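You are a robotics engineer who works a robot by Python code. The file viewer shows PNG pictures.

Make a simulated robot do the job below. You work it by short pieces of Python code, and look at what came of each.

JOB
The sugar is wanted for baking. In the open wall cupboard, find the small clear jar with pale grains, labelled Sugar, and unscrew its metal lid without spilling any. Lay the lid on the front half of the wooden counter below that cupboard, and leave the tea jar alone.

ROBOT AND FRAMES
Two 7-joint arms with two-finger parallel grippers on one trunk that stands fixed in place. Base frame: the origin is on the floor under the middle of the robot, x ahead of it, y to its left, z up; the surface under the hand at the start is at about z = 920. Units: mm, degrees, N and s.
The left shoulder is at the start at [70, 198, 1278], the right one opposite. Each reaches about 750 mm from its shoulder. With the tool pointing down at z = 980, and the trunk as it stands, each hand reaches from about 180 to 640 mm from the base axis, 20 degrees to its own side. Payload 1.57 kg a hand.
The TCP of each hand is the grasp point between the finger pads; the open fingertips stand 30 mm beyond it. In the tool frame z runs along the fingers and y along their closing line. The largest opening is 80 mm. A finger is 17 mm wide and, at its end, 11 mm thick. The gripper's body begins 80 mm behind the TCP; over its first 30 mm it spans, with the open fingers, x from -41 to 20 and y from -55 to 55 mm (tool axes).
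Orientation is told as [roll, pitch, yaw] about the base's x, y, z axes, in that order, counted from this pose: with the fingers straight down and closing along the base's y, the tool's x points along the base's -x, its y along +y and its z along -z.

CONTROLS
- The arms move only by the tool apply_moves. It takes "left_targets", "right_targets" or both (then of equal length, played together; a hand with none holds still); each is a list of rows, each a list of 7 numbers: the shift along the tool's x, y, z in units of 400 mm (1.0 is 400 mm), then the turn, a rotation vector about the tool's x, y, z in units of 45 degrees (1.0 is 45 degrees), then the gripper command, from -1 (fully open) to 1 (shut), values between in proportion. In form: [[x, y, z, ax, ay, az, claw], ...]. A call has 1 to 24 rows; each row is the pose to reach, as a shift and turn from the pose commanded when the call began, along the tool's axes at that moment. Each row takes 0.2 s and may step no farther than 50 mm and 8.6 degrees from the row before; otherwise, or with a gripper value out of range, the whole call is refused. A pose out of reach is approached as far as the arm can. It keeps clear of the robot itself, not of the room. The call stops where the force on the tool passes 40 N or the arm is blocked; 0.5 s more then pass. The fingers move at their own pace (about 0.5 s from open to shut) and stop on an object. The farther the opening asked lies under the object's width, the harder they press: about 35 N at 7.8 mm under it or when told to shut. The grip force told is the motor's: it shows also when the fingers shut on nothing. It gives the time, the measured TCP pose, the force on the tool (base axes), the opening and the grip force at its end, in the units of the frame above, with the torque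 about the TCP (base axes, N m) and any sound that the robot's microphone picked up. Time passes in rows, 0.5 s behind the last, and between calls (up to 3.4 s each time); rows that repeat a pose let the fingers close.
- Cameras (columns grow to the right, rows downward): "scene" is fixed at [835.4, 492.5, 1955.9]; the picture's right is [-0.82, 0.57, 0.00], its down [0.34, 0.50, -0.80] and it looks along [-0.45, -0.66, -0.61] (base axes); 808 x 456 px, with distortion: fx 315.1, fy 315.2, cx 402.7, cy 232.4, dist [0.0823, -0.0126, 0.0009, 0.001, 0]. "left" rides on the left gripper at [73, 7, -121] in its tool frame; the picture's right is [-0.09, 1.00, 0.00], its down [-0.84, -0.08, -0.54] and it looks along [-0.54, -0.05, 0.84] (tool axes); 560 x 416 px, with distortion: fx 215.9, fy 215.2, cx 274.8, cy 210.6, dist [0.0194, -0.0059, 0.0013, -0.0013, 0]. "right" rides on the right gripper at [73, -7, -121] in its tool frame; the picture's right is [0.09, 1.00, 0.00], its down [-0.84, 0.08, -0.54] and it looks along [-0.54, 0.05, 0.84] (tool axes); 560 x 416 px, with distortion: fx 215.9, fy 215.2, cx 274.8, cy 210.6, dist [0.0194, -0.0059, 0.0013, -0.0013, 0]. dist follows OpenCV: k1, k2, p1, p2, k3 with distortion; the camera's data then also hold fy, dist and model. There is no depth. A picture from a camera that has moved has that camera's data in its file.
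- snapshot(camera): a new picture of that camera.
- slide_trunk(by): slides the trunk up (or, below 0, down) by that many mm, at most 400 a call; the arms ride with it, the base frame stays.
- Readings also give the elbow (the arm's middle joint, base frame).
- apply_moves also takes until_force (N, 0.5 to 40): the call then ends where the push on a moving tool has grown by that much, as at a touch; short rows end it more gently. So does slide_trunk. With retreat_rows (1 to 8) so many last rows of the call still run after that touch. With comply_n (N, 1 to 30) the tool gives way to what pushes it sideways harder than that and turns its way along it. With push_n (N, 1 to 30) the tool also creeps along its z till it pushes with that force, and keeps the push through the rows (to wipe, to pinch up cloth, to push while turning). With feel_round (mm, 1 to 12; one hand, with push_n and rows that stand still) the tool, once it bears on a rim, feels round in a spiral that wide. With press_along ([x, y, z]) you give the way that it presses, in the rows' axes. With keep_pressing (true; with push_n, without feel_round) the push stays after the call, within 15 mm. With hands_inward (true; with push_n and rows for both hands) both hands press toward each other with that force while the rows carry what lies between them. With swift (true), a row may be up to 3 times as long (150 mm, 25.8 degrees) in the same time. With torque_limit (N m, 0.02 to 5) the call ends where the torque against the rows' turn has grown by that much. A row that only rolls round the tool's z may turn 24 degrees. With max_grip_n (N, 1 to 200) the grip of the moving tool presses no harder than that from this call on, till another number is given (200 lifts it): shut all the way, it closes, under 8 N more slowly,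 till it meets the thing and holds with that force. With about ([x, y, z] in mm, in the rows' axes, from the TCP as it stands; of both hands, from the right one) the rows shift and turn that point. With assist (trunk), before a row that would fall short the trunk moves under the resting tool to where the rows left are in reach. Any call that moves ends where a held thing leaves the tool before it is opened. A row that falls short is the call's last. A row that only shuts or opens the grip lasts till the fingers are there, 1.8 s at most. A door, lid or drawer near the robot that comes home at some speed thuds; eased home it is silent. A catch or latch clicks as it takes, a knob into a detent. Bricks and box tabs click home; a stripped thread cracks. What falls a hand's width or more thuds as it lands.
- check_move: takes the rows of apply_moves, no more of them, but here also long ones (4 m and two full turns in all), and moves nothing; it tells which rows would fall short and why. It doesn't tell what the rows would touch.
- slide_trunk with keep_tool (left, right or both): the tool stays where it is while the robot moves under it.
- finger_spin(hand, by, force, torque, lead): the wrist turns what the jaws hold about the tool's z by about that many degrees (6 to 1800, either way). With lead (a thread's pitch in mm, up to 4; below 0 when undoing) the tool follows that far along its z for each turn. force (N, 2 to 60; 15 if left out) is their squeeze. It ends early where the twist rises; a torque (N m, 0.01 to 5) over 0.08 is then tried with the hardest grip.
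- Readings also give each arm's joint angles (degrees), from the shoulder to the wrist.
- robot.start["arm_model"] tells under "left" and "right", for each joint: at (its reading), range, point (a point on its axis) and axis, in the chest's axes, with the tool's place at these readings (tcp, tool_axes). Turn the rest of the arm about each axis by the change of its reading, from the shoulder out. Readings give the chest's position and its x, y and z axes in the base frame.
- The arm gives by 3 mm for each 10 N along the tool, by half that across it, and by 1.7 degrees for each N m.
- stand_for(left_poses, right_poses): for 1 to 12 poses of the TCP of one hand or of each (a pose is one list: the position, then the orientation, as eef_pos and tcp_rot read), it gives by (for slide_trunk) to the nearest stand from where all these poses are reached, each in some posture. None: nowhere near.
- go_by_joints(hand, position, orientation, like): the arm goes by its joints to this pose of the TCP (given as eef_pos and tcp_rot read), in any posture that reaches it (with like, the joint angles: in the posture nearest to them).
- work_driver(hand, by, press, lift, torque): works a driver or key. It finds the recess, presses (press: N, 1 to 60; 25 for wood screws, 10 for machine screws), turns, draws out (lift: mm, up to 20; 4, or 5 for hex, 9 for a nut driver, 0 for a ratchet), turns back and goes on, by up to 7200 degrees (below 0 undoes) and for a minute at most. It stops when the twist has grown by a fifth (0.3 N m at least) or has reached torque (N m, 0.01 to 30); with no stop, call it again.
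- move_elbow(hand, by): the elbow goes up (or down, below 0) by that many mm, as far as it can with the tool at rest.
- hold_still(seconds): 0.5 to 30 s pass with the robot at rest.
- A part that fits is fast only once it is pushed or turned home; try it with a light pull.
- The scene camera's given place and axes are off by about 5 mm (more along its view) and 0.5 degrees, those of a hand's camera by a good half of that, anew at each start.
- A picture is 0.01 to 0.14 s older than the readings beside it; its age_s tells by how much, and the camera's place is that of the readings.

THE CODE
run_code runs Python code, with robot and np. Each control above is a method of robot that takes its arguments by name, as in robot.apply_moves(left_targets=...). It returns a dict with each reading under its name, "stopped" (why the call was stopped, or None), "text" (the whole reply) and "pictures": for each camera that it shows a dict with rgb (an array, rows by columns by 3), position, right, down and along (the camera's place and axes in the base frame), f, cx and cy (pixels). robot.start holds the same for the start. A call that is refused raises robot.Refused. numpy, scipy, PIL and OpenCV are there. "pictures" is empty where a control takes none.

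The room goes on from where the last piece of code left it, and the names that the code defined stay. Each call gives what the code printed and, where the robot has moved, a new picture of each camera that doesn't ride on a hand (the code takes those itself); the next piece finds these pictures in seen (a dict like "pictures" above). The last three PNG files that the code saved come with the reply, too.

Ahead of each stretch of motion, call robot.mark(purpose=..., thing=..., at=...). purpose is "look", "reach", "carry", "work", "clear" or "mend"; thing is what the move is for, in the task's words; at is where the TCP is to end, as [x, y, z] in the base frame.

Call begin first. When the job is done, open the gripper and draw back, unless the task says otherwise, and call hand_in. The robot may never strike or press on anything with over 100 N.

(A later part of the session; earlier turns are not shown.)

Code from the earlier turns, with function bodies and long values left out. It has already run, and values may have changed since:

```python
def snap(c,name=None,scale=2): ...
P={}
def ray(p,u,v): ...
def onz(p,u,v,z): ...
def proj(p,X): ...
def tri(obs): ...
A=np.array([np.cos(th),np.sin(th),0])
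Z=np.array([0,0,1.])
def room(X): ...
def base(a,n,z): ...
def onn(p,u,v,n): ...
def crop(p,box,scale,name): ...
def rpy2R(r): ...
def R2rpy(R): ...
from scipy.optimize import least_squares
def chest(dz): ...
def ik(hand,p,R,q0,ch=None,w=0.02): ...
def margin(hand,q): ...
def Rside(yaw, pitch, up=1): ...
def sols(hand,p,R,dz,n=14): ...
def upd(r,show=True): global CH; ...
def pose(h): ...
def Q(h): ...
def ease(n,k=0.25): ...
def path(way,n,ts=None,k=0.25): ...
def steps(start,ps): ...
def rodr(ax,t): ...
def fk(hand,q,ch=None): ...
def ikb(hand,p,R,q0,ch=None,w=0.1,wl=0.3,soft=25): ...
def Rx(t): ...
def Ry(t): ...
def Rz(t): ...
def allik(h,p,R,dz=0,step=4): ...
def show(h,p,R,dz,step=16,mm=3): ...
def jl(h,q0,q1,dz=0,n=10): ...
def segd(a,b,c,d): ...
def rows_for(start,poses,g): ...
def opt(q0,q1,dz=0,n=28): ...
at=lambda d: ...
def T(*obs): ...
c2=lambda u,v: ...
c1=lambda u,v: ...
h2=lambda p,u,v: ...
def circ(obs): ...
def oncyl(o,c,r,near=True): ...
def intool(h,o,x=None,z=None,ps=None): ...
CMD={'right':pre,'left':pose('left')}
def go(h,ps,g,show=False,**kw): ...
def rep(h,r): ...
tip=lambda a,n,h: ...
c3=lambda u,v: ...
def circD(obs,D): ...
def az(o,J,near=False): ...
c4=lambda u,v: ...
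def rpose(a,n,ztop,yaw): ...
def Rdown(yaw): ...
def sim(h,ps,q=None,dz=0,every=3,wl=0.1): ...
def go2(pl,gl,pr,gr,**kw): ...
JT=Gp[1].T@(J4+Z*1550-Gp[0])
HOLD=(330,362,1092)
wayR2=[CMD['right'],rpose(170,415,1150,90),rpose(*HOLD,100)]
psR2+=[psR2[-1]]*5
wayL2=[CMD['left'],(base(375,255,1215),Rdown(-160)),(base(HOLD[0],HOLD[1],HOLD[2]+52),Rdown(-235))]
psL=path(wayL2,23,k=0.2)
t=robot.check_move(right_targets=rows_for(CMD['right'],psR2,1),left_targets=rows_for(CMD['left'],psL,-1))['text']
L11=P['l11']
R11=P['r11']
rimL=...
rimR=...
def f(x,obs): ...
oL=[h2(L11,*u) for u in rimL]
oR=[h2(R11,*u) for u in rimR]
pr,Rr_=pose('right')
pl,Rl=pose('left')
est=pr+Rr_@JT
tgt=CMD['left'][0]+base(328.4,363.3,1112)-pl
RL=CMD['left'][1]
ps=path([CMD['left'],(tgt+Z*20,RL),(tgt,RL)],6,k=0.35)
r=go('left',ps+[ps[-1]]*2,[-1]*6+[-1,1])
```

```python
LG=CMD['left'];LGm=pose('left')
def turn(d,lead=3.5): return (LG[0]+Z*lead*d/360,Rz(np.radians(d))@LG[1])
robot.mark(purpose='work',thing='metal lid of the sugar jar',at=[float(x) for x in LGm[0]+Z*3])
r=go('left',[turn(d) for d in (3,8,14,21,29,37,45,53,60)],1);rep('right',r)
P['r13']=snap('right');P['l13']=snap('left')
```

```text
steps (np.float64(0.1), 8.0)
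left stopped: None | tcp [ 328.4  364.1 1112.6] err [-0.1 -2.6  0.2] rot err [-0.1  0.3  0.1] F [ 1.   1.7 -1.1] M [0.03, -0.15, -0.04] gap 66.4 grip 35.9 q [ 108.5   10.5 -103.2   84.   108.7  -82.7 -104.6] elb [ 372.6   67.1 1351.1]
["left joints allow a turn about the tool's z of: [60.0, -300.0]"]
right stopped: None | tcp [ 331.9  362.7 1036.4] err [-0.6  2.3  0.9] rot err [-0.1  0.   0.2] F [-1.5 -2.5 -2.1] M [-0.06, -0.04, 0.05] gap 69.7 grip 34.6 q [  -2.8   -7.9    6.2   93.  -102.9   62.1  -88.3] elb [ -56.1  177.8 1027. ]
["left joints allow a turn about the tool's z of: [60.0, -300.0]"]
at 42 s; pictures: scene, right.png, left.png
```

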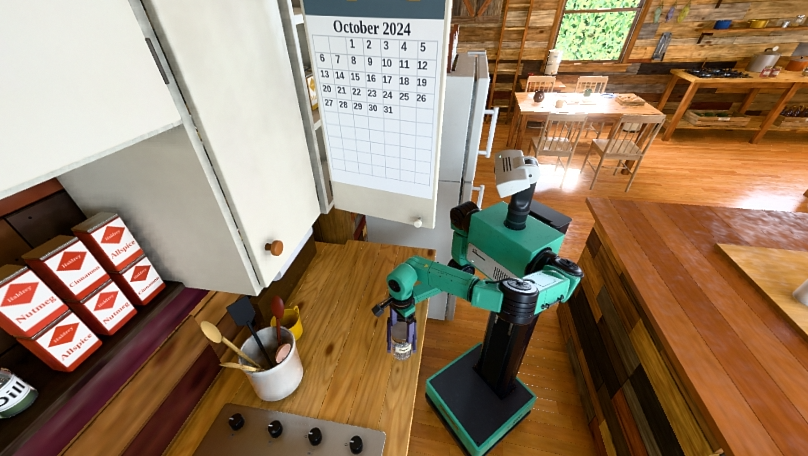

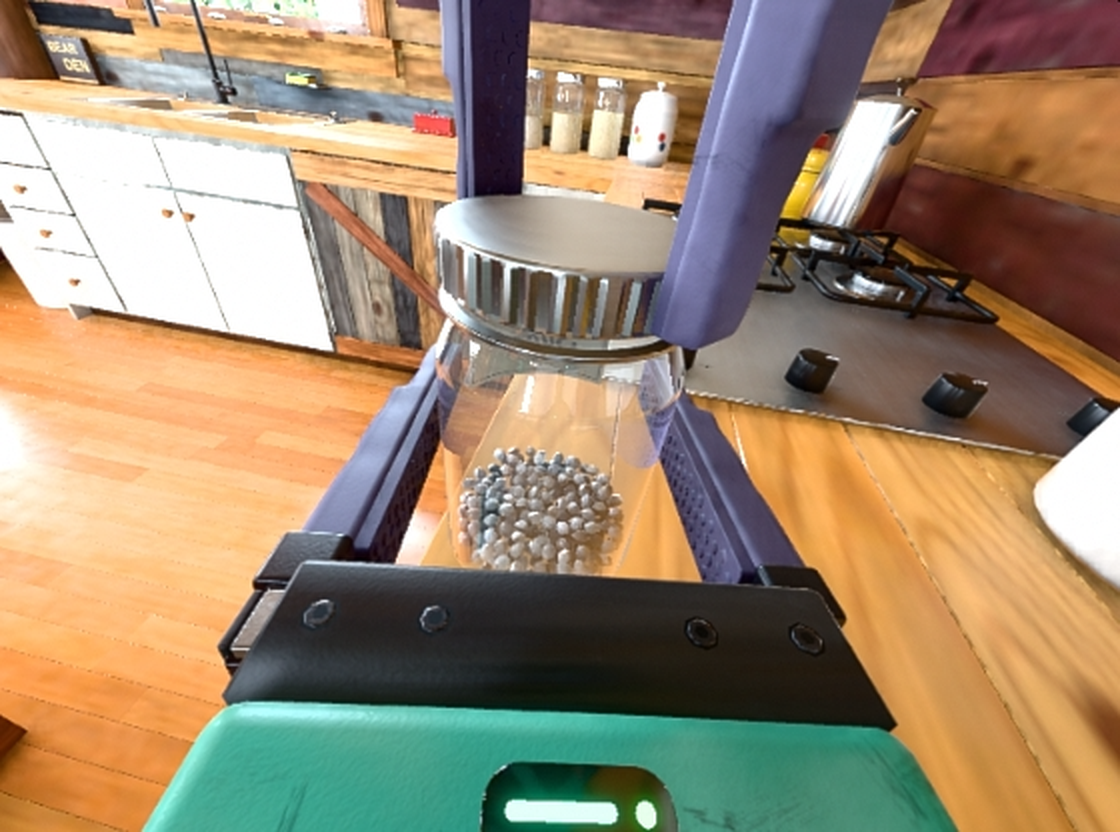

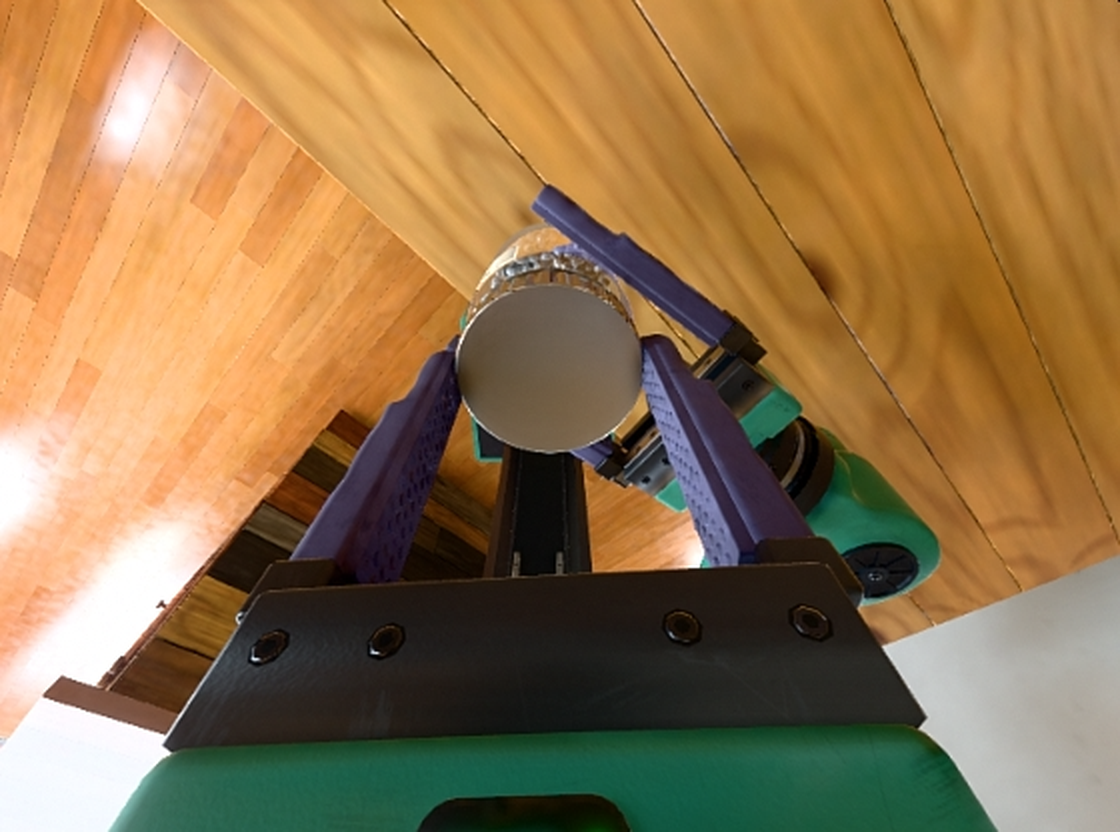

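```python
ps=[turn(d,4.2) for d in 60+ease(20,0.15)*270]
t=robot.check_move(left_targets=rows_for(CMD['left'],ps,1))['text'];print(t)
if t.startswith('every'):
    try: r=go('left',ps,1,torque_limit=0.8)
    except robot.Refused as e:
        print(e);r=go('left',ps,1,swift=True)
    rep('right',r)
    P['r14']=snap('right');P['l14']=snap('left')
```

```text
every row is in reach
steps (np.float64(0.2), 15.3)
left stopped: None | tcp [ 327.9  362.4 1117. ] err [-0.6 -4.2  1.4] rot err [-0.2 -0.3  0.3] F [ 0.5  2.3 -0.8] M [0.02, -0.06, 0.0] gap 66.4 grip 35.1 q [ 125.9    0.6 -124.8   80.8  134.4  -68.7  155.2] elb [ 323.5   75.6 1412.9]
["left joints allow a turn about the tool's z of: [340.0, -30.0]"]
right stopped: None | tcp [ 331.9  362.6 1036.6] err [-0.6  2.2  1.1] rot err [-0.2  0.1  0. ] F [-1.  -2.2 -3.1] M [-0.05, -0.12, -0.03] gap 69.7 grip 34.4 q [  -2.9   -8.     6.1   93.1 -102.8   62.   -88.5] elb [ -60.1  175.4 1031.9]
["left joints allow a turn about the tool's z of: [340.0, -30.0]"]
at 46 s; pictures: scene, right.png, left.png
```

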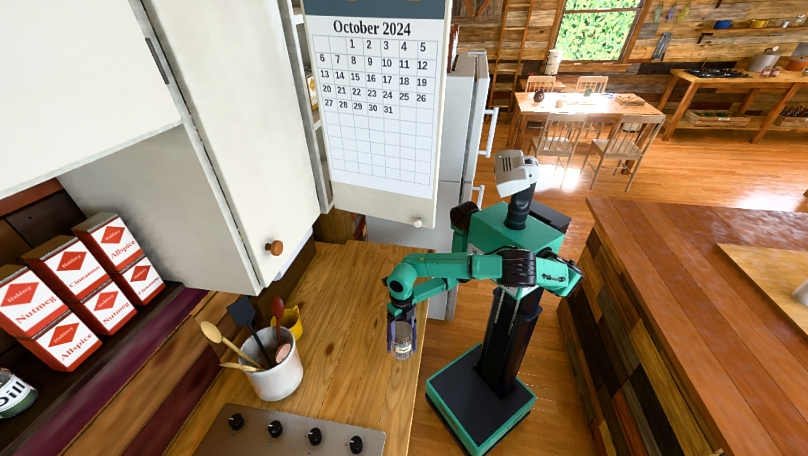

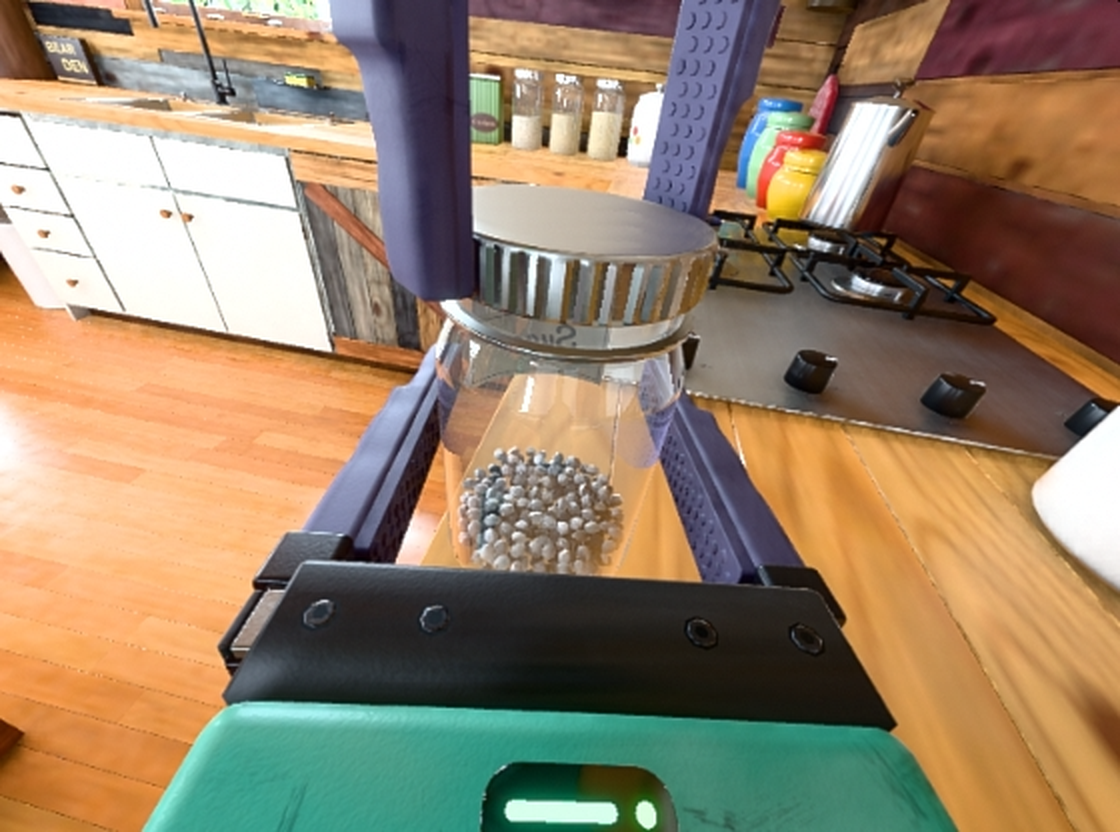

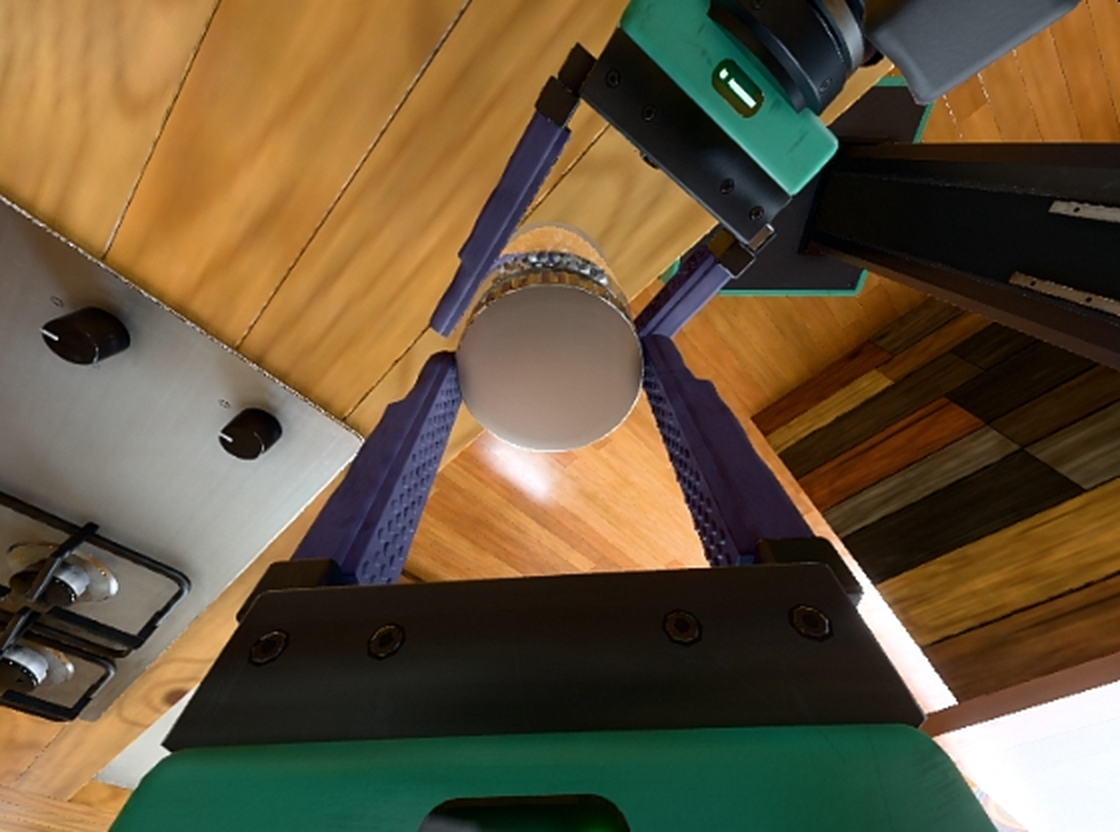

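```python
c=CMD['left'];LT=c
ps=[(c[0]+Z*d,c[1]) for d in (1.5,3,5,7,10,14,18,22)]
r=go('left',ps,1,until_force=5);rep('right',r)
P['r15']=snap('right');P['l15']=snap('left')
```

```text
steps (np.float64(4.0), 0.0)
left stopped: None | tcp [ 328.2  364.3 1138.9] err [-0.3 -2.4  1.3] rot err [-0.1 -0.2 -0.1] F [ 0.1 -0.6 -0.1] M [0.0, 0.04, -0.01] gap 66.4 grip 35.1 q [ 127.2    1.2 -122.8   79.1  135.1  -72.3  154.3] elb [ 320.9   74.  1418.1]
["left joints allow a turn about the tool's z of: [330.0, -30.0]"]
right stopped: None | tcp [ 333.2  362.3 1035.9] err [0.8 1.8 0.4] rot err [ 0.  -0.   0.1] F [-1.1 -0.4 -2. ] M [0.02, 0.01, 0.0] gap 69.7 grip 34.4 q [  -2.7   -8.     6.2   93.  -102.9   62.   -88.2] elb [ -56.8  178.8 1028.6]
["left joints allow a turn about the tool's z of: [330.0, -30.0]"]
at 48 s; pictures: scene, right.png, left.png
```

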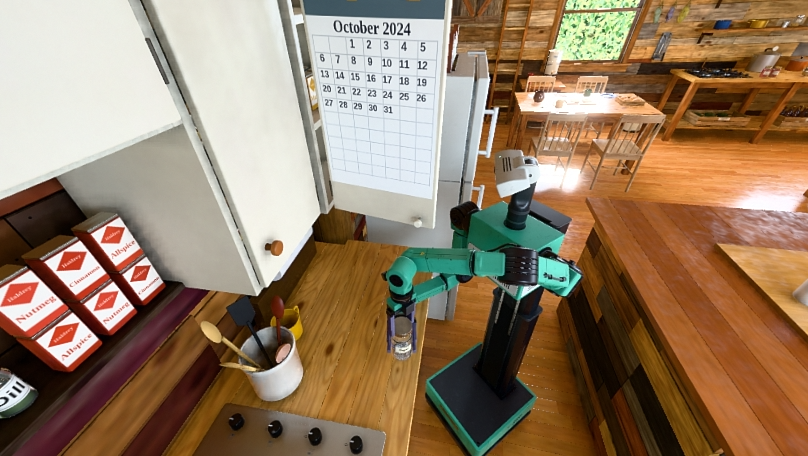

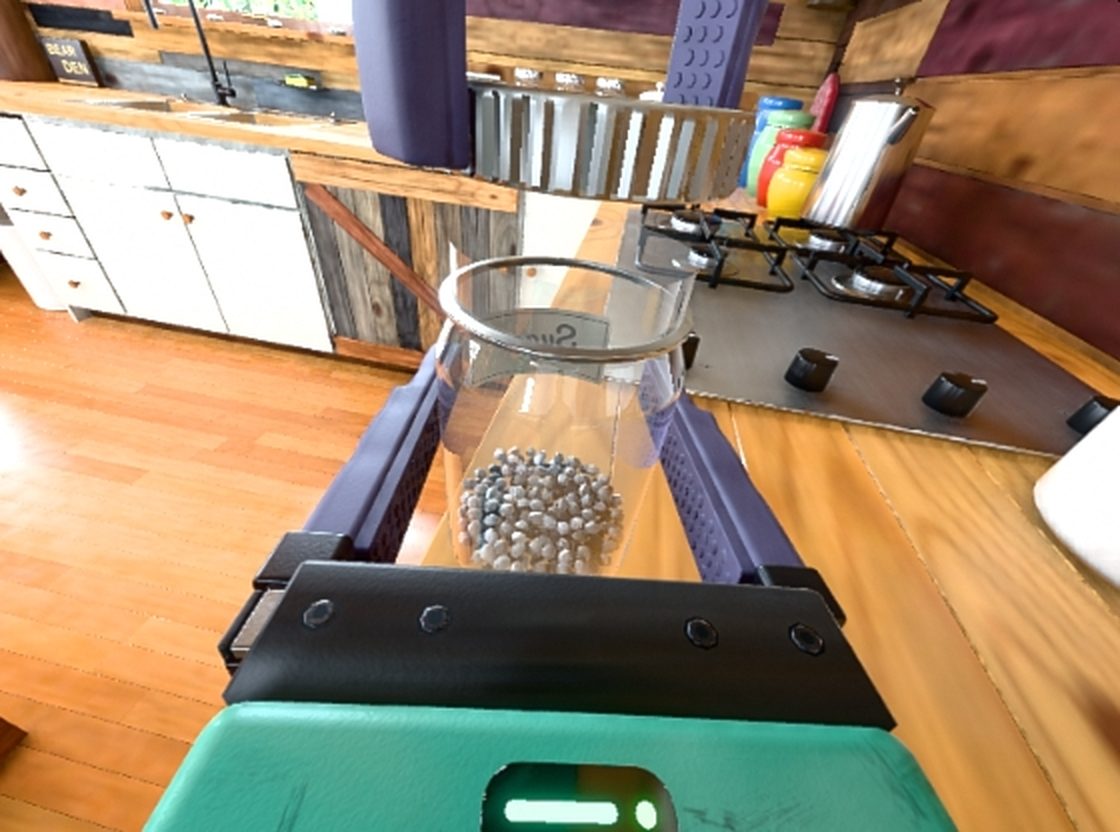

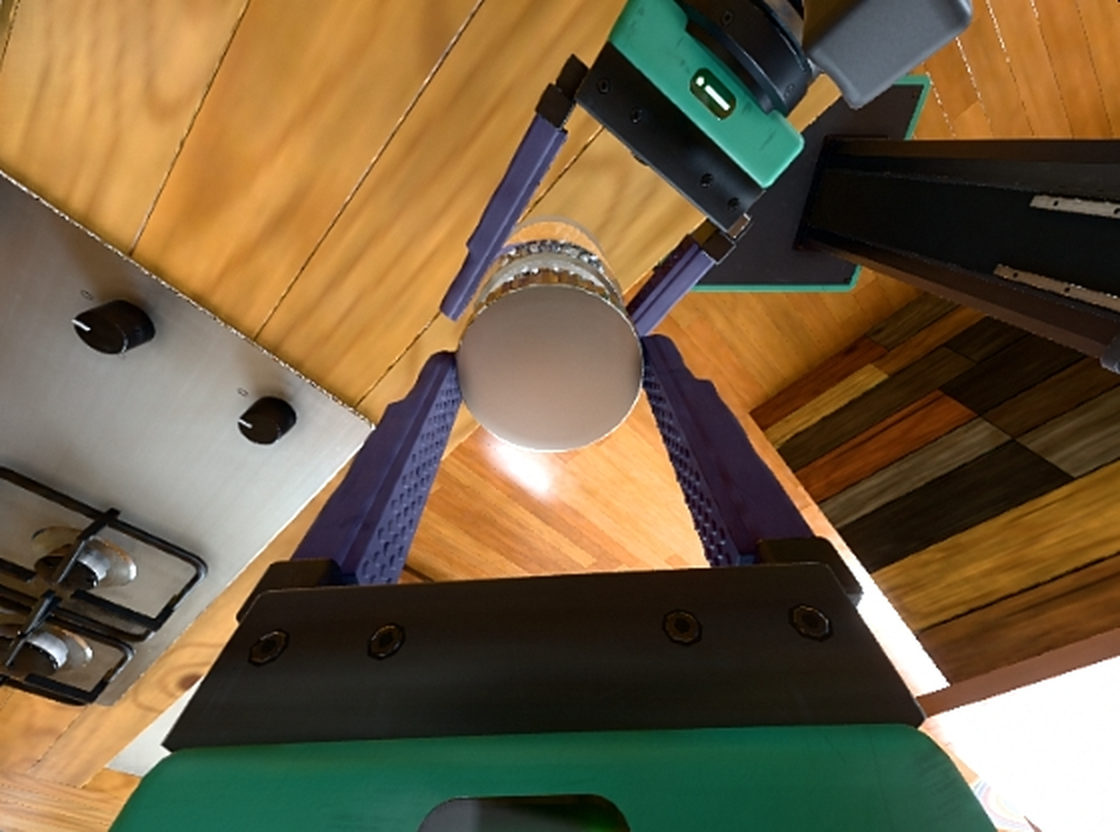

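```python
wayR3=[CMD['right'],rpose(170,420,1125,90),rpose(25,492,1290,72),rpose(-25,535,1460,45)]
psR3=path(wayR3,24,k=0.2);print(steps(CMD['right'],psR3))
RLp=Rz(np.radians(-40))@CMD['left'][1]
def lpath(a,n,z): return [CMD['left']]*6+path([CMD['left'],(base(270,378,1040),Rz(np.radians(-20))@CMD['left'][1]),(base(a,n,z),RLp)],18,k=0.25)
for a_,n_ in ((100,380),(115,390),(125,400),(135,410),(145,420)):
    print(a_,n_,robot.check_move(right_targets=rows_for(CMD['right'],psR3,1),left_targets=rows_for(CMD['left'],lpath(a_,n_,944),1))['text'])
psL=lpath(125,400,960)
sim('left',psL,every=2)
for (p,R),(p2_,R2_) in zip(psL,psR3): print(room(p+R[:,2]*30).round(),room(p2_+R2_@JT).round())
```

```text
(np.float64(31.6), 4.3)
100 380 every row is in reach
115 390 every row is in reach
125 400 every row is in reach
135 410 every row is in reach
145 420 every row is in reach
1 tcp [ 328.  367. 1138.] q [ 126.   -1. -123.   77.  135.  -72.  154.] m 18 e 0 elb [ 321.   78. 1415.] wr [ 329.  367. 1348.] fe [ 273.  353. 1348.]
3 tcp [ 328.  367. 1138.] q [ 127.   -1. -124.   77.  136.  -72.  153.] m 19 e 0 elb [ 320.   79. 1415.] wr [ 329.  367. 1348.] fe [ 273.  353. 1348.]
5 tcp [ 328.  367. 1138.] q [ 127.   -1. -124.   77.  136.  -72.  153.] m 19 e 0 elb [ 320.   79. 1416.] wr [ 329.  367. 1348.] fe [ 273.  353. 1348.]
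7 tcp [ 323.  368. 1123.] q [ 125.   -1. -124.   78.  135.  -70.  152.] m 20 e 0 elb [ 321.   82. 1410.] wr [ 323.  368. 1333.] fe [ 268.  353. 1333.]
9 tcp [ 310.  371. 1096.] q [ 122.   -2. -124.   80.  132.  -67.  151.] m 21 e 0 elb [ 322.   89. 1399.] wr [ 310.  371. 1306.] fe [ 256.  352. 1306.]
11 tcp [ 290.  374. 1063.] q [ 118.   -4. -123.   81.  127.  -64.  149.] m 19 e 0 elb [ 322.  100. 1381.] wr [ 290.  374. 1273.] fe [ 238.  352. 1273.]
13 tcp [ 266.  379. 1036.] q [ 113.   -6. -122.   81.  121.  -63.  147.] m 17 e 0 elb [ 319.  111. 1363.] wr [ 266.  379. 1246.] fe [ 216.  351. 1246.]
15 tcp [ 239.  383. 1013.] q [ 108.   -9. -120.   81.  116.  -63.  148.] m 14 e 0 elb [ 313.  122. 1343.] wr [ 239.  383. 1223.] fe [ 191.  352. 1223.]
17 tcp [206. 388. 992.] q [ 103.  -12. -118.   79.  110.  -64.  148.] m 11 e 0 elb [ 303.  133. 1319.] wr [ 206.  388. 1202.] fe [ 162.  353. 1202.]
19 tcp [170. 394. 975.] q [  96.  -16. -115.   75.  104.  -66.  148.] m 7 e 0 elb [ 287.  143. 1293.] wr [ 170.  393. 1185.] fe [ 128.  355. 1185.]
21 tcp [141. 398. 964.] q [  90.  -20. -112.   71.   98.  -70.  147.] m 3 e 0 elb [ 272.  149. 1271.] wr [ 141.  398. 1174.] fe [ 101.  357. 1174.]
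23 tcp [125. 400. 960.] q [  86.  -22. -109.   69.   93.  -73.  146.] m 1 e 0 elb [ 264.  150. 1254.] wr [ 125.  400. 1170.] fe [  86.  359. 1170.]
[ 328.  367. 1108.] [ 321.  365. 1092.]
[ 328.  367. 1108.] [ 308.  369. 1093.]
[ 328.  367. 1108.] [ 290.  375. 1094.]
[ 328.  367. 1108.] [ 267.  383. 1098.]
[ 328.  367. 1108.] [ 241.  393. 1103.]
[ 328.  367. 1108.] [ 214.  402. 1110.]
[ 326.  367. 1102.] [ 190.  412. 1118.]
[ 323.  368. 1093.] [ 167.  421. 1126.]
[ 318.  369. 1081.] [ 145.  431. 1138.]
[ 310.  371. 1066.] [ 124.  440. 1154.]
[ 301.  372. 1049.] [ 103.  450. 1174.]
[ 290.  374. 1033.] [  84.  459. 1196.]
[ 279.  376. 1019.] [  65.  468. 1220.]
[ 266.  379. 1006.] [  49.  477. 1245.]
[253. 381. 995.] [  35.  485. 1270.]
[239. 383. 983.] [  23.  493. 1295.]
[223. 386. 972.] [  12.  501. 1319.]
[206. 388. 962.] [   2.  508. 1345.]
[189. 391. 953.] [  -6.  515. 1372.]
[170. 394. 945.] [ -14.  522. 1398.]
[154. 396. 939.] [ -19.  527. 1420.]
[141. 398. 934.] [ -22.  531. 1438.]
[131. 399. 932.] [ -24.  533. 1452.]
[125. 400. 930.] [ -25.  535. 1460.]
at 48 s; pictures: scene
```

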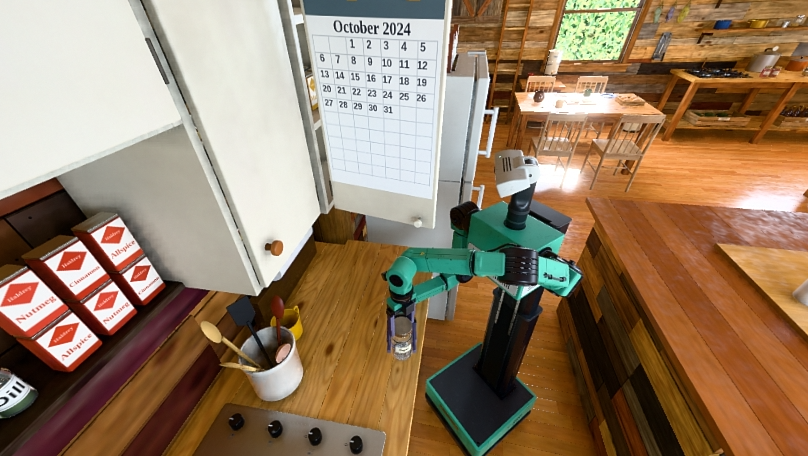

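```python
wayR3=[CMD['right'],rpose(245,392,1092,95),rpose(150,428,1130,88),rpose(25,492,1290,72),rpose(-20,530,1430,50)]
psR3=path(wayR3,24,k=0.2)
psL=[CMD['left']]*6+path([CMD['left'],(base(270,378,1045),Rz(np.radians(-20))@CMD['left'][1]),(base(150,392,988),Rz(np.radians(-35))@CMD['left'][1]),(base(117,397,966),RLp)],18,k=0.25)
t=robot.check_move(right_targets=rows_for(CMD['right'],psR3,1),left_targets=rows_for(CMD['left'],psL[:-1]+[(base(117,397,944),RLp)],1))['text'];print(t)
if t.startswith('every'):
    robot.mark(purpose='carry',thing='metal lid of the sugar jar',at=[float(x) for x in base(117,395,951)])
    r=go2(psL,1,psR3,1)
    P['r16']=snap('right');P['l16']=snap('left')
```

```text
every row is in reach
steps (np.float64(21.2), 3.5) (np.float64(29.4), 4.0)
left stopped: None | tcp [115.8 393.1 968.3] err [-1.2 -3.9  2.3] rot err [-0.1 -0.2  0.2] F [-0.1 -0.5  0.1] M [0.06, 0.01, -0.02] gap 66.4 grip 35.3 q [  90.4  -21.  -109.9   74.2   96.   -70.8  149.3] elb [ 265.1  153.  1270. ]
["left joints allow a turn about the tool's z of: [320.0, -20.0]", "right joints allow a turn about the tool's z of: [180.0, -160.0]"]
right stopped: None | tcp [ -19.   532.3 1373.1] err [-1.8  1.5 -0.4] rot err [-0.2  0.2  0. ] F [ 0.2 -0.2 -1.7] M [-0.03, -0.01, 0.0] gap 69.7 grip 34.3 q [-17.   47.6  78.6 125.4 -89.5  69.3  -9.5] elb [-260.4  305.1 1133.4]
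["left joints allow a turn about the tool's z of: [320.0, -20.0]", "right joints allow a turn about the tool's z of: [180.0, -160.0]"]
at 54 s; pictures: scene, right.png, left.png
```

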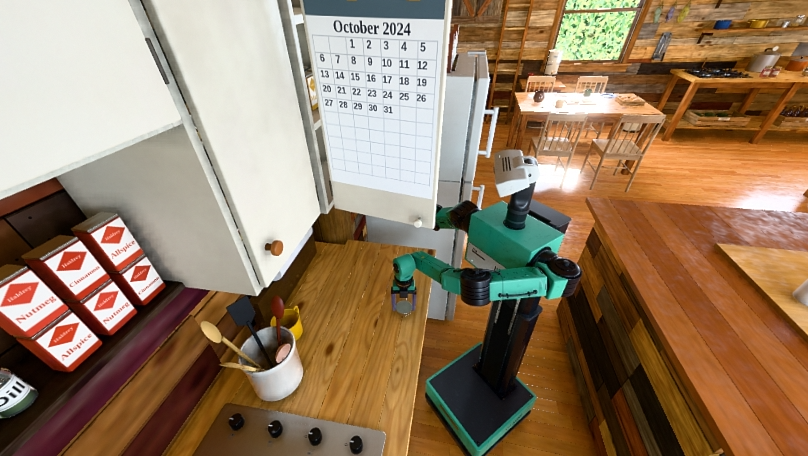

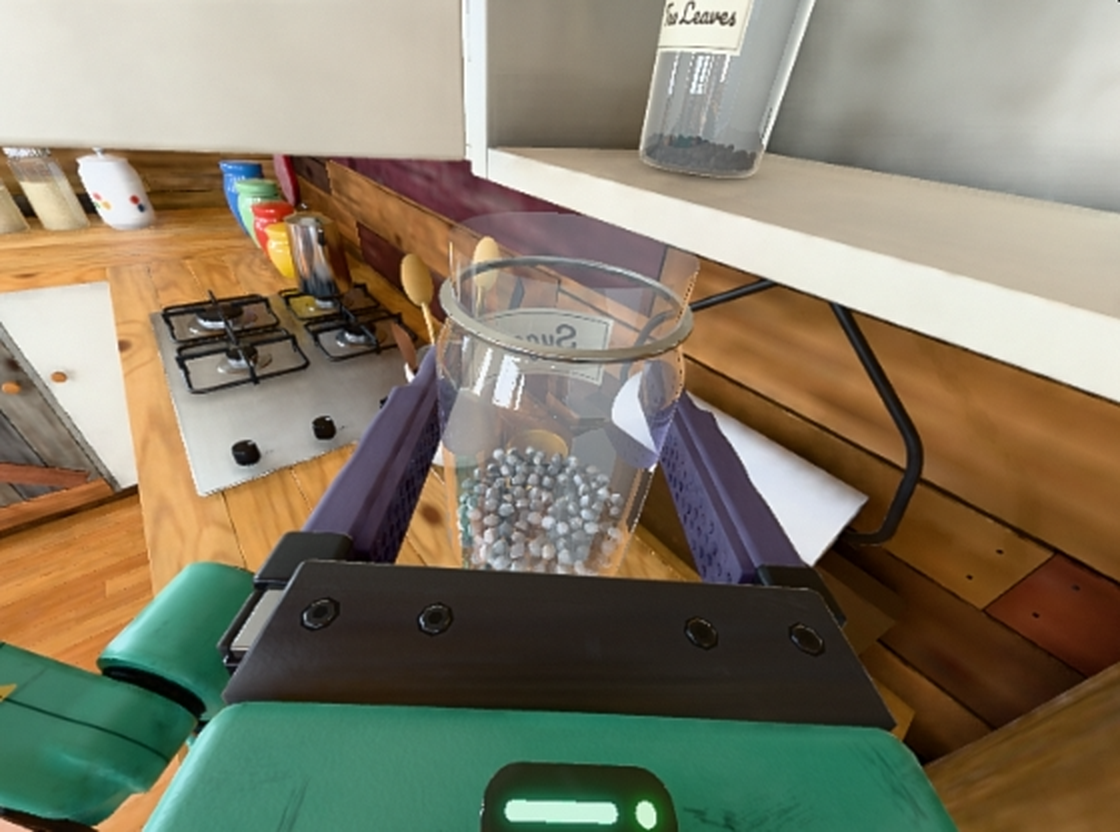

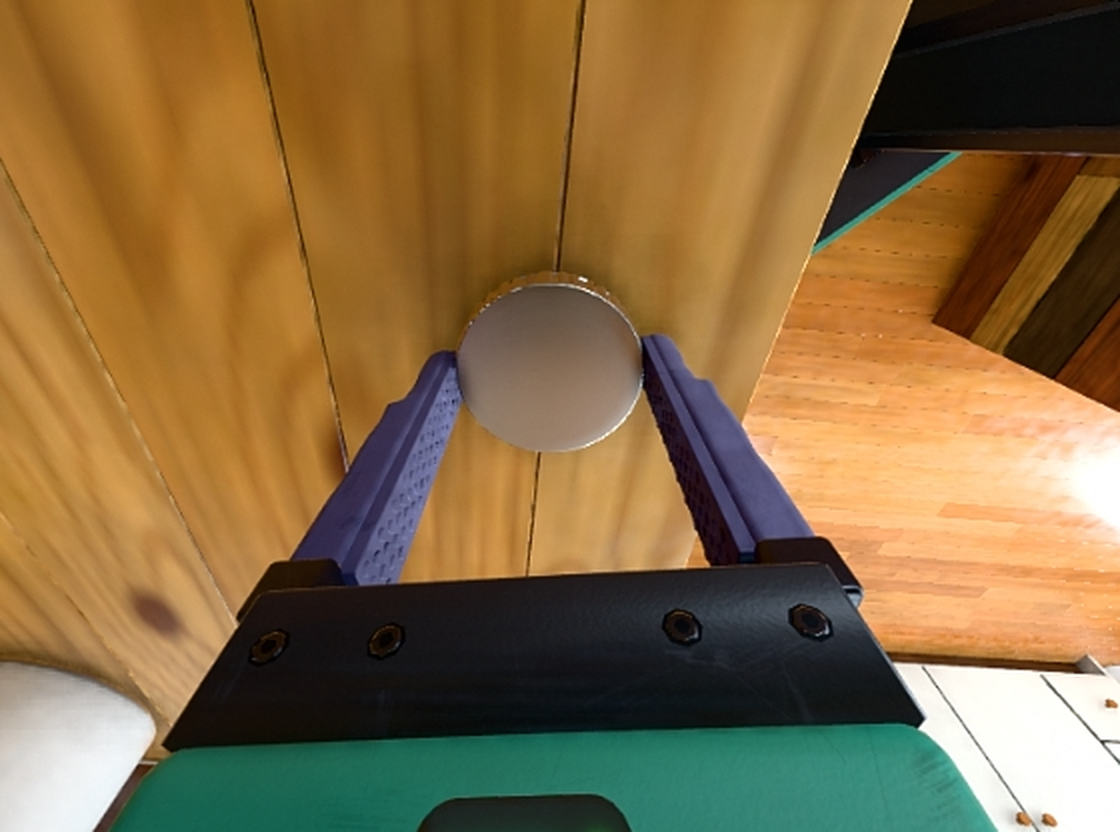

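```python
c=CMD['left']
r=go('left',[(c[0]-Z*d,c[1]) for d in (4,8,12,14,16,18,20,22,24)],1,until_force=3)
P['l17']=snap('left')
```

```text
steps (np.float64(4.0), 0.0)
left stopped: stopped in row 7 (left hand): the force on the tool changed by as much as was asked; the commanded pose now lies on the row's line, as far along as the tool got | tcp [114.4 393.7 951.7] err [0. 0. 0.] rot err [0. 0. 0.] F [-0.1 -0.8  0.3] M [-0.02, 0.0, 0.0] gap 66.4 grip 34.8 q [  83.3  -20.5 -107.8   72.    88.7  -73.2  148.9] elb [ 266.   146.3 1244.6]
["left joints allow a turn about the tool's z of: [320.0, -20.0]", "stopped in row 7 (left hand): the force on the tool changed by as much as was asked; the commanded pose now lies on the row's line, as far along as the tool got"]
at 55 s; pictures: scene, left.png
```

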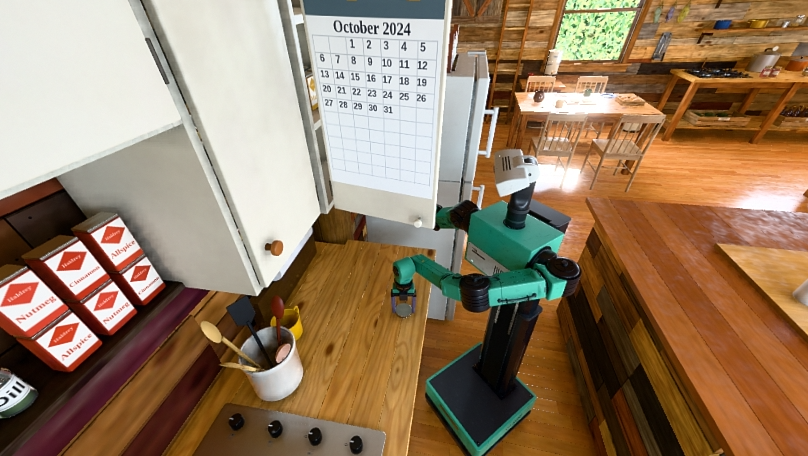

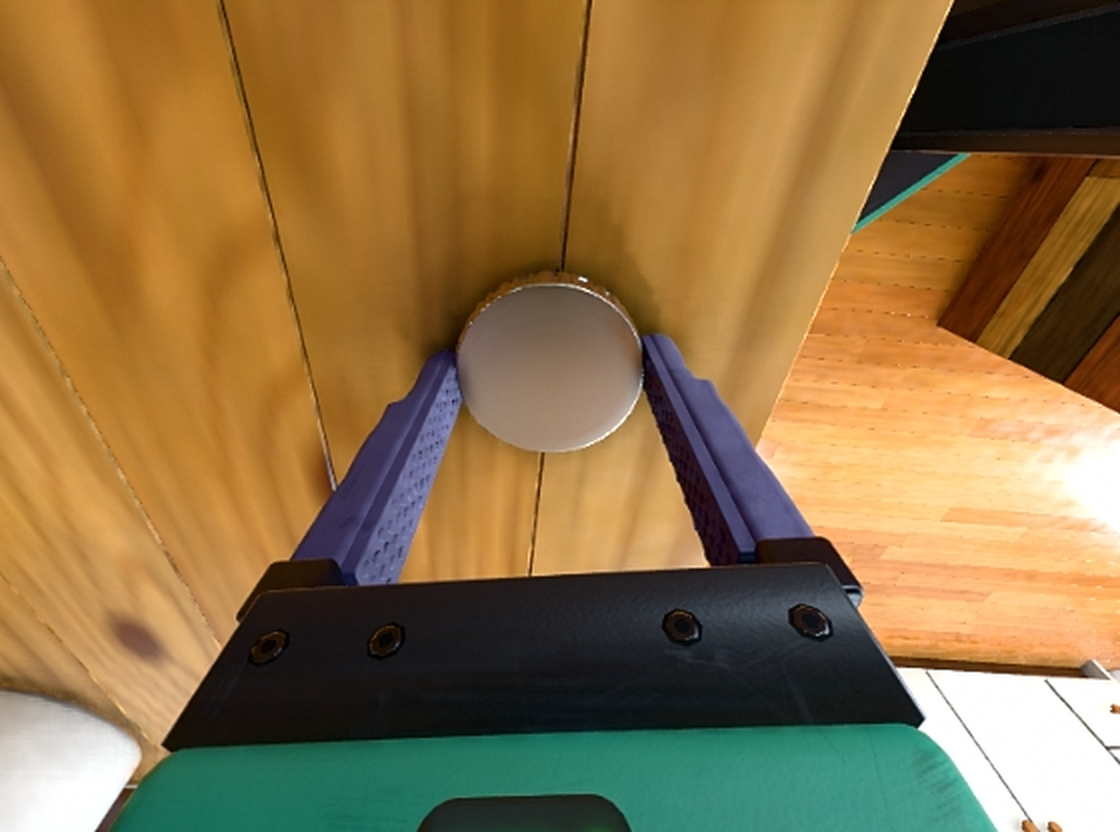

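```python
c=CMD['left']
psL=[c]*3+path([c,(c[0]+base(2,-1,35),c[1]),(base(190,350,1040),c[1]),(base(300,280,1070),c[1])],14,k=0.3);psL+=[psL[-1]]*7
wayR4=[CMD['right'],rpose(-45,545,1510,28),rpose(-62,562,1553,13),rpose(-76,620,1556,4),rpose(-85,722,1550,2)]
psR4=path(wayR4,24,k=0.25)
print([tuple(room(p+R@JT).round()) for p,R in psR4][8:18])
t=robot.check_move(right_targets=rows_for(CMD['right'],psR4,1),left_targets=rows_for(CMD['left'],psL,-1))['text'];print(t)
if t.startswith('every'):
    robot.mark(purpose='carry',thing='sugar jar',at=[float(x) for x in rpose(-85,722,1542,2)[0]])
    r=go2(psL,-1,psR4,1)
    P['r18']=snap('right');P['l18']=snap('left')
```

```text
[(np.float64(-45.0), np.float64(545.0), np.float64(1511.0)), (np.float64(-49.0), np.float64(548.0), np.float64(1523.0)), (np.float64(-53.0), np.float64(551.0), np.float64(1535.0)), (np.float64(-57.0), np.float64(555.0), np.float64(1546.0)), (np.float64(-61.0), np.float64(560.0), np.float64(1552.0)), (np.float64(-65.0), np.float64(570.0), np.float64(1554.0)), (np.float64(-70.0), np.float64(589.0), np.float64(1555.0)), (np.float64(-75.0), np.float64(612.0), np.float64(1556.0)), (np.float64(-78.0), np.float64(632.0), np.float64(1556.0)), (np.float64(-80.0), np.float64(651.0), np.float64(1555.0))]
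every row is in reach
steps (np.float64(29.8), 0.0) (np.float64(23.3), 3.4)
left stopped: None | tcp [ 301.3  281.5 1071.3] err [1.3 1.5 1.3] rot err [ 0.1 -0.  -0. ] F [-0.1 -1.2 -0.3] M [0.03, 0.03, -0.02] gap 80.0 grip 0.2 q [100.1  28.8 -98.6 114.8  96.5 -82.8 140.1] elb [ 416.9    5.9 1315.8]
["left joints allow a turn about the tool's z of: [310.0, -30.0]", "right joints allow a turn about the tool's z of: [140.0, -200.0]"]
right stopped: None | tcp [ -86.5  725.5 1496. ] err [-2.7  0.9  2.5] rot err [-0.3 -0.1  0.1] F [ 0.1  0.4 -2. ] M [-0.02, 0.0, -0.02] gap 69.7 grip 34.2 q [ -24.2   93.2   76.9   88.8 -136.5   68.8   27.5] elb [-250.6  378.5 1312. ]
["left joints allow a turn about the tool's z of: [310.0, -30.0]", "right joints allow a turn about the tool's z of: [140.0, -200.0]"]
at 61 s; pictures: scene, right.png, left.png
```

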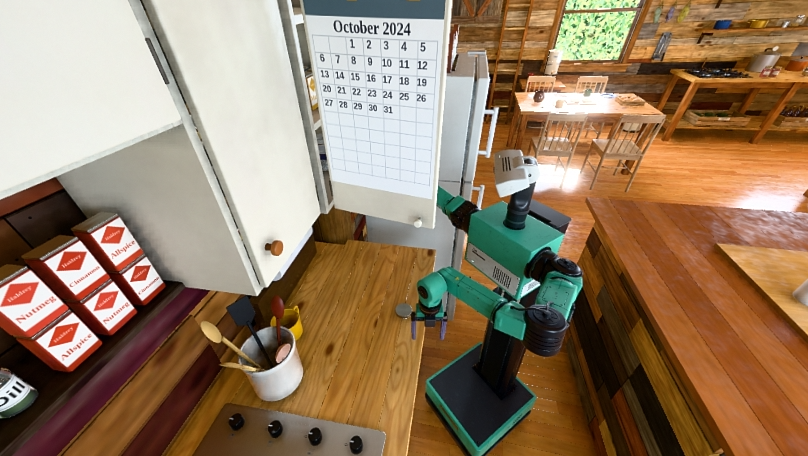

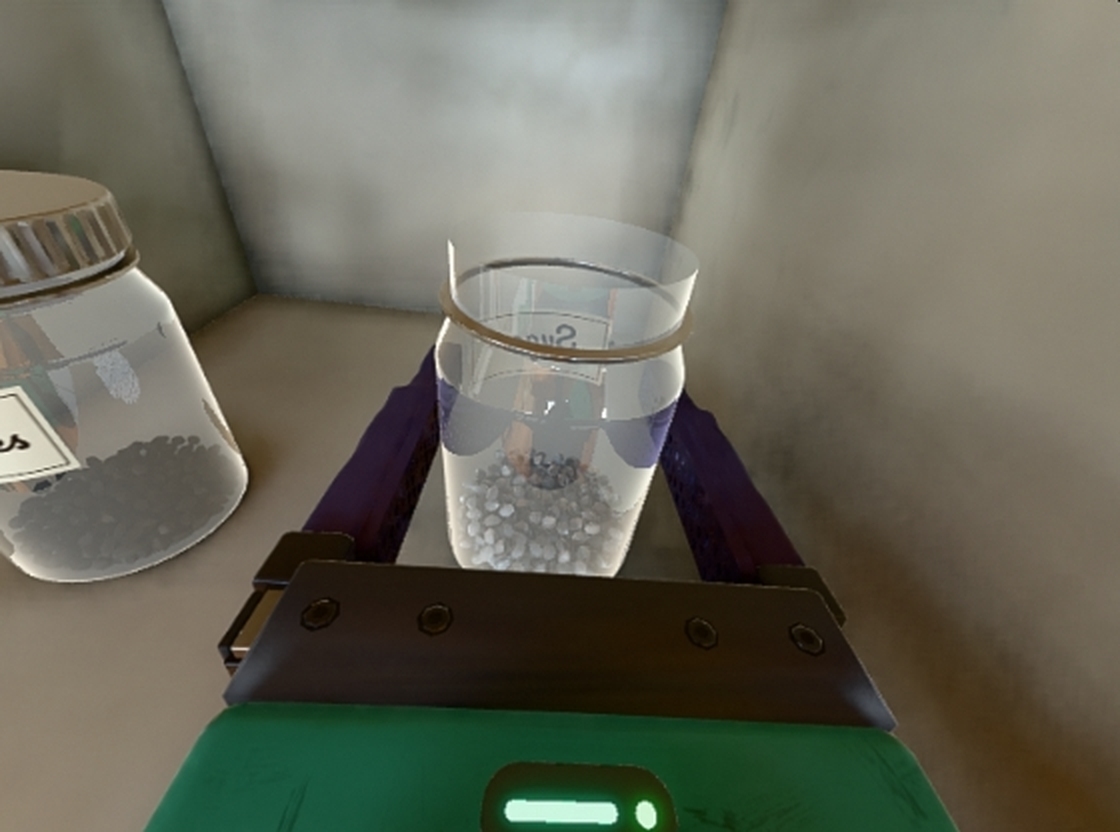

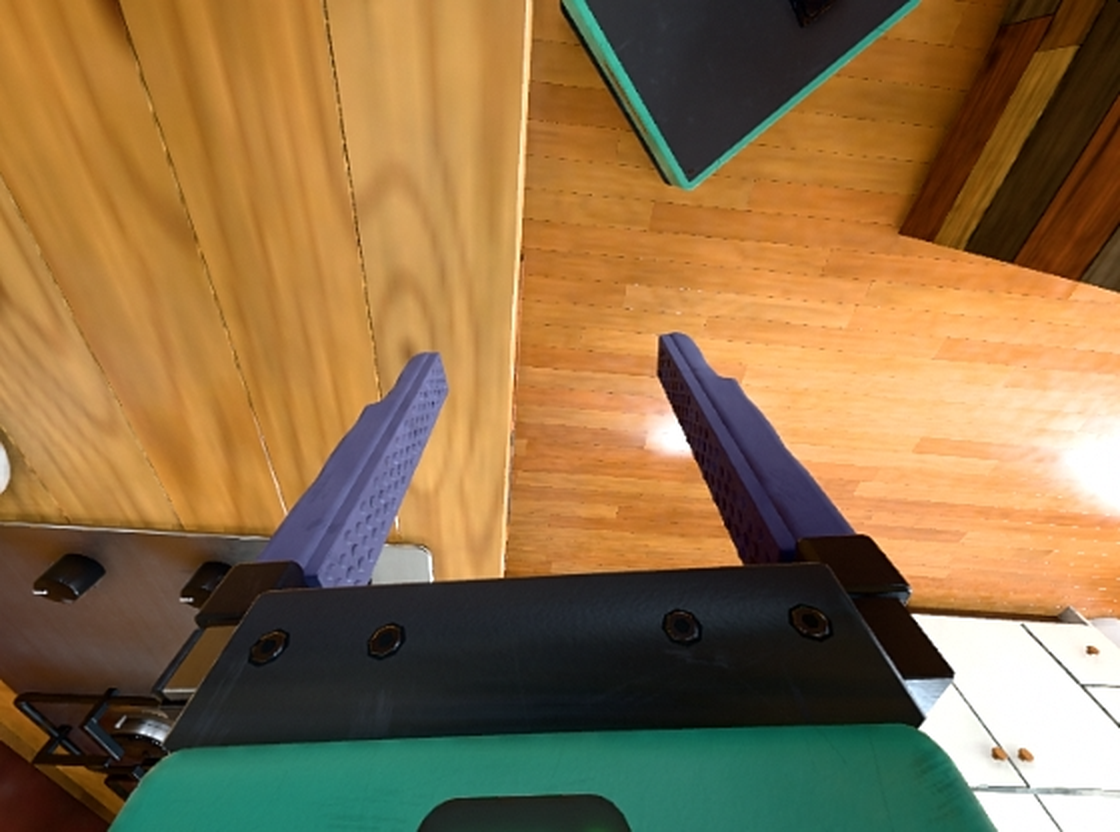

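```python
c=CMD['right']
r=go('right',[(c[0]-Z*d,c[1]) for d in (3,6,8,10,12,14,16)],1,until_force=3)
```

```text
steps (np.float64(3.0), 0.0)
right stopped: stopped in row 6 (right hand): the force on the tool changed by as much as was asked; the commanded pose now lies on the row's line, as far along as the tool got | tcp [ -85.2  725.3 1485.6] err [0. 0. 0.] rot err [0. 0. 0.] F [-0.1 -0.1 -1.6] M [0.0, 0.02, -0.02] gap 69.7 grip 34.3 q [ -24.2   91.6   76.2   90.4 -137.    68.5   28.1] elb [-254.1  380.4 1305.4]
["right joints allow a turn about the tool's z of: [140.0, -200.0]", "stopped in row 6 (right hand): the force on the tool changed by as much as was asked; the commanded pose now lies on the row's line, as far along as the tool got"]
at 63 s; pictures: scene
```

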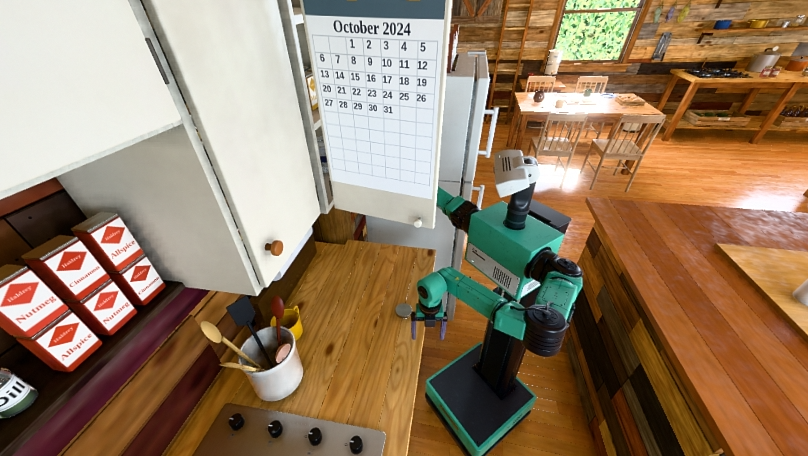

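```python
c=CMD['right'];hd=c[1][:,2].copy();hd[2]=0;hd/=np.linalg.norm(hd)
ps=[c]*3+path([c,(c[0]-hd*70+Z*2,c[1]),(c[0]-hd*180+Z*8+A*8,c[1])],12,k=0.35)
t=robot.check_move(right_targets=rows_for(c,ps,-1))['text'];print(t)
if t.startswith('every'):
    robot.mark(purpose='clear',thing='sugar jar',at=[float(x) for x in ps[-1][0]])
    r=go('right',ps,-1)
    P['r19']=snap('right');S2=robot.snapshot(camera='scene')['pictures']['scene'];crop(S2,(230,200,500,420),4,'c.png')
    print('lid',room(onz(S2,403,311,933)))
```

```text
every row is in reach
steps (np.float64(20.8), 0.0)
right stopped: None | tcp [ -83.4  544.3 1494. ] err [ 1.  -1.2  0.4] rot err [ 0.1  0.  -0. ] F [-0.4 -0.6  0. ] M [-0.01, -0.01, 0.0] gap 79.9 grip 0.0 q [ -10.7   85.9   85.8  122.8 -131.5  103.3   31.2] elb [-267.8  368.3 1289.6]
["right joints allow a turn about the tool's z of: [140.0, -200.0]"]
lid [127.2 392.9 933. ]
at 67 s; pictures: scene, right.png, c.png
```

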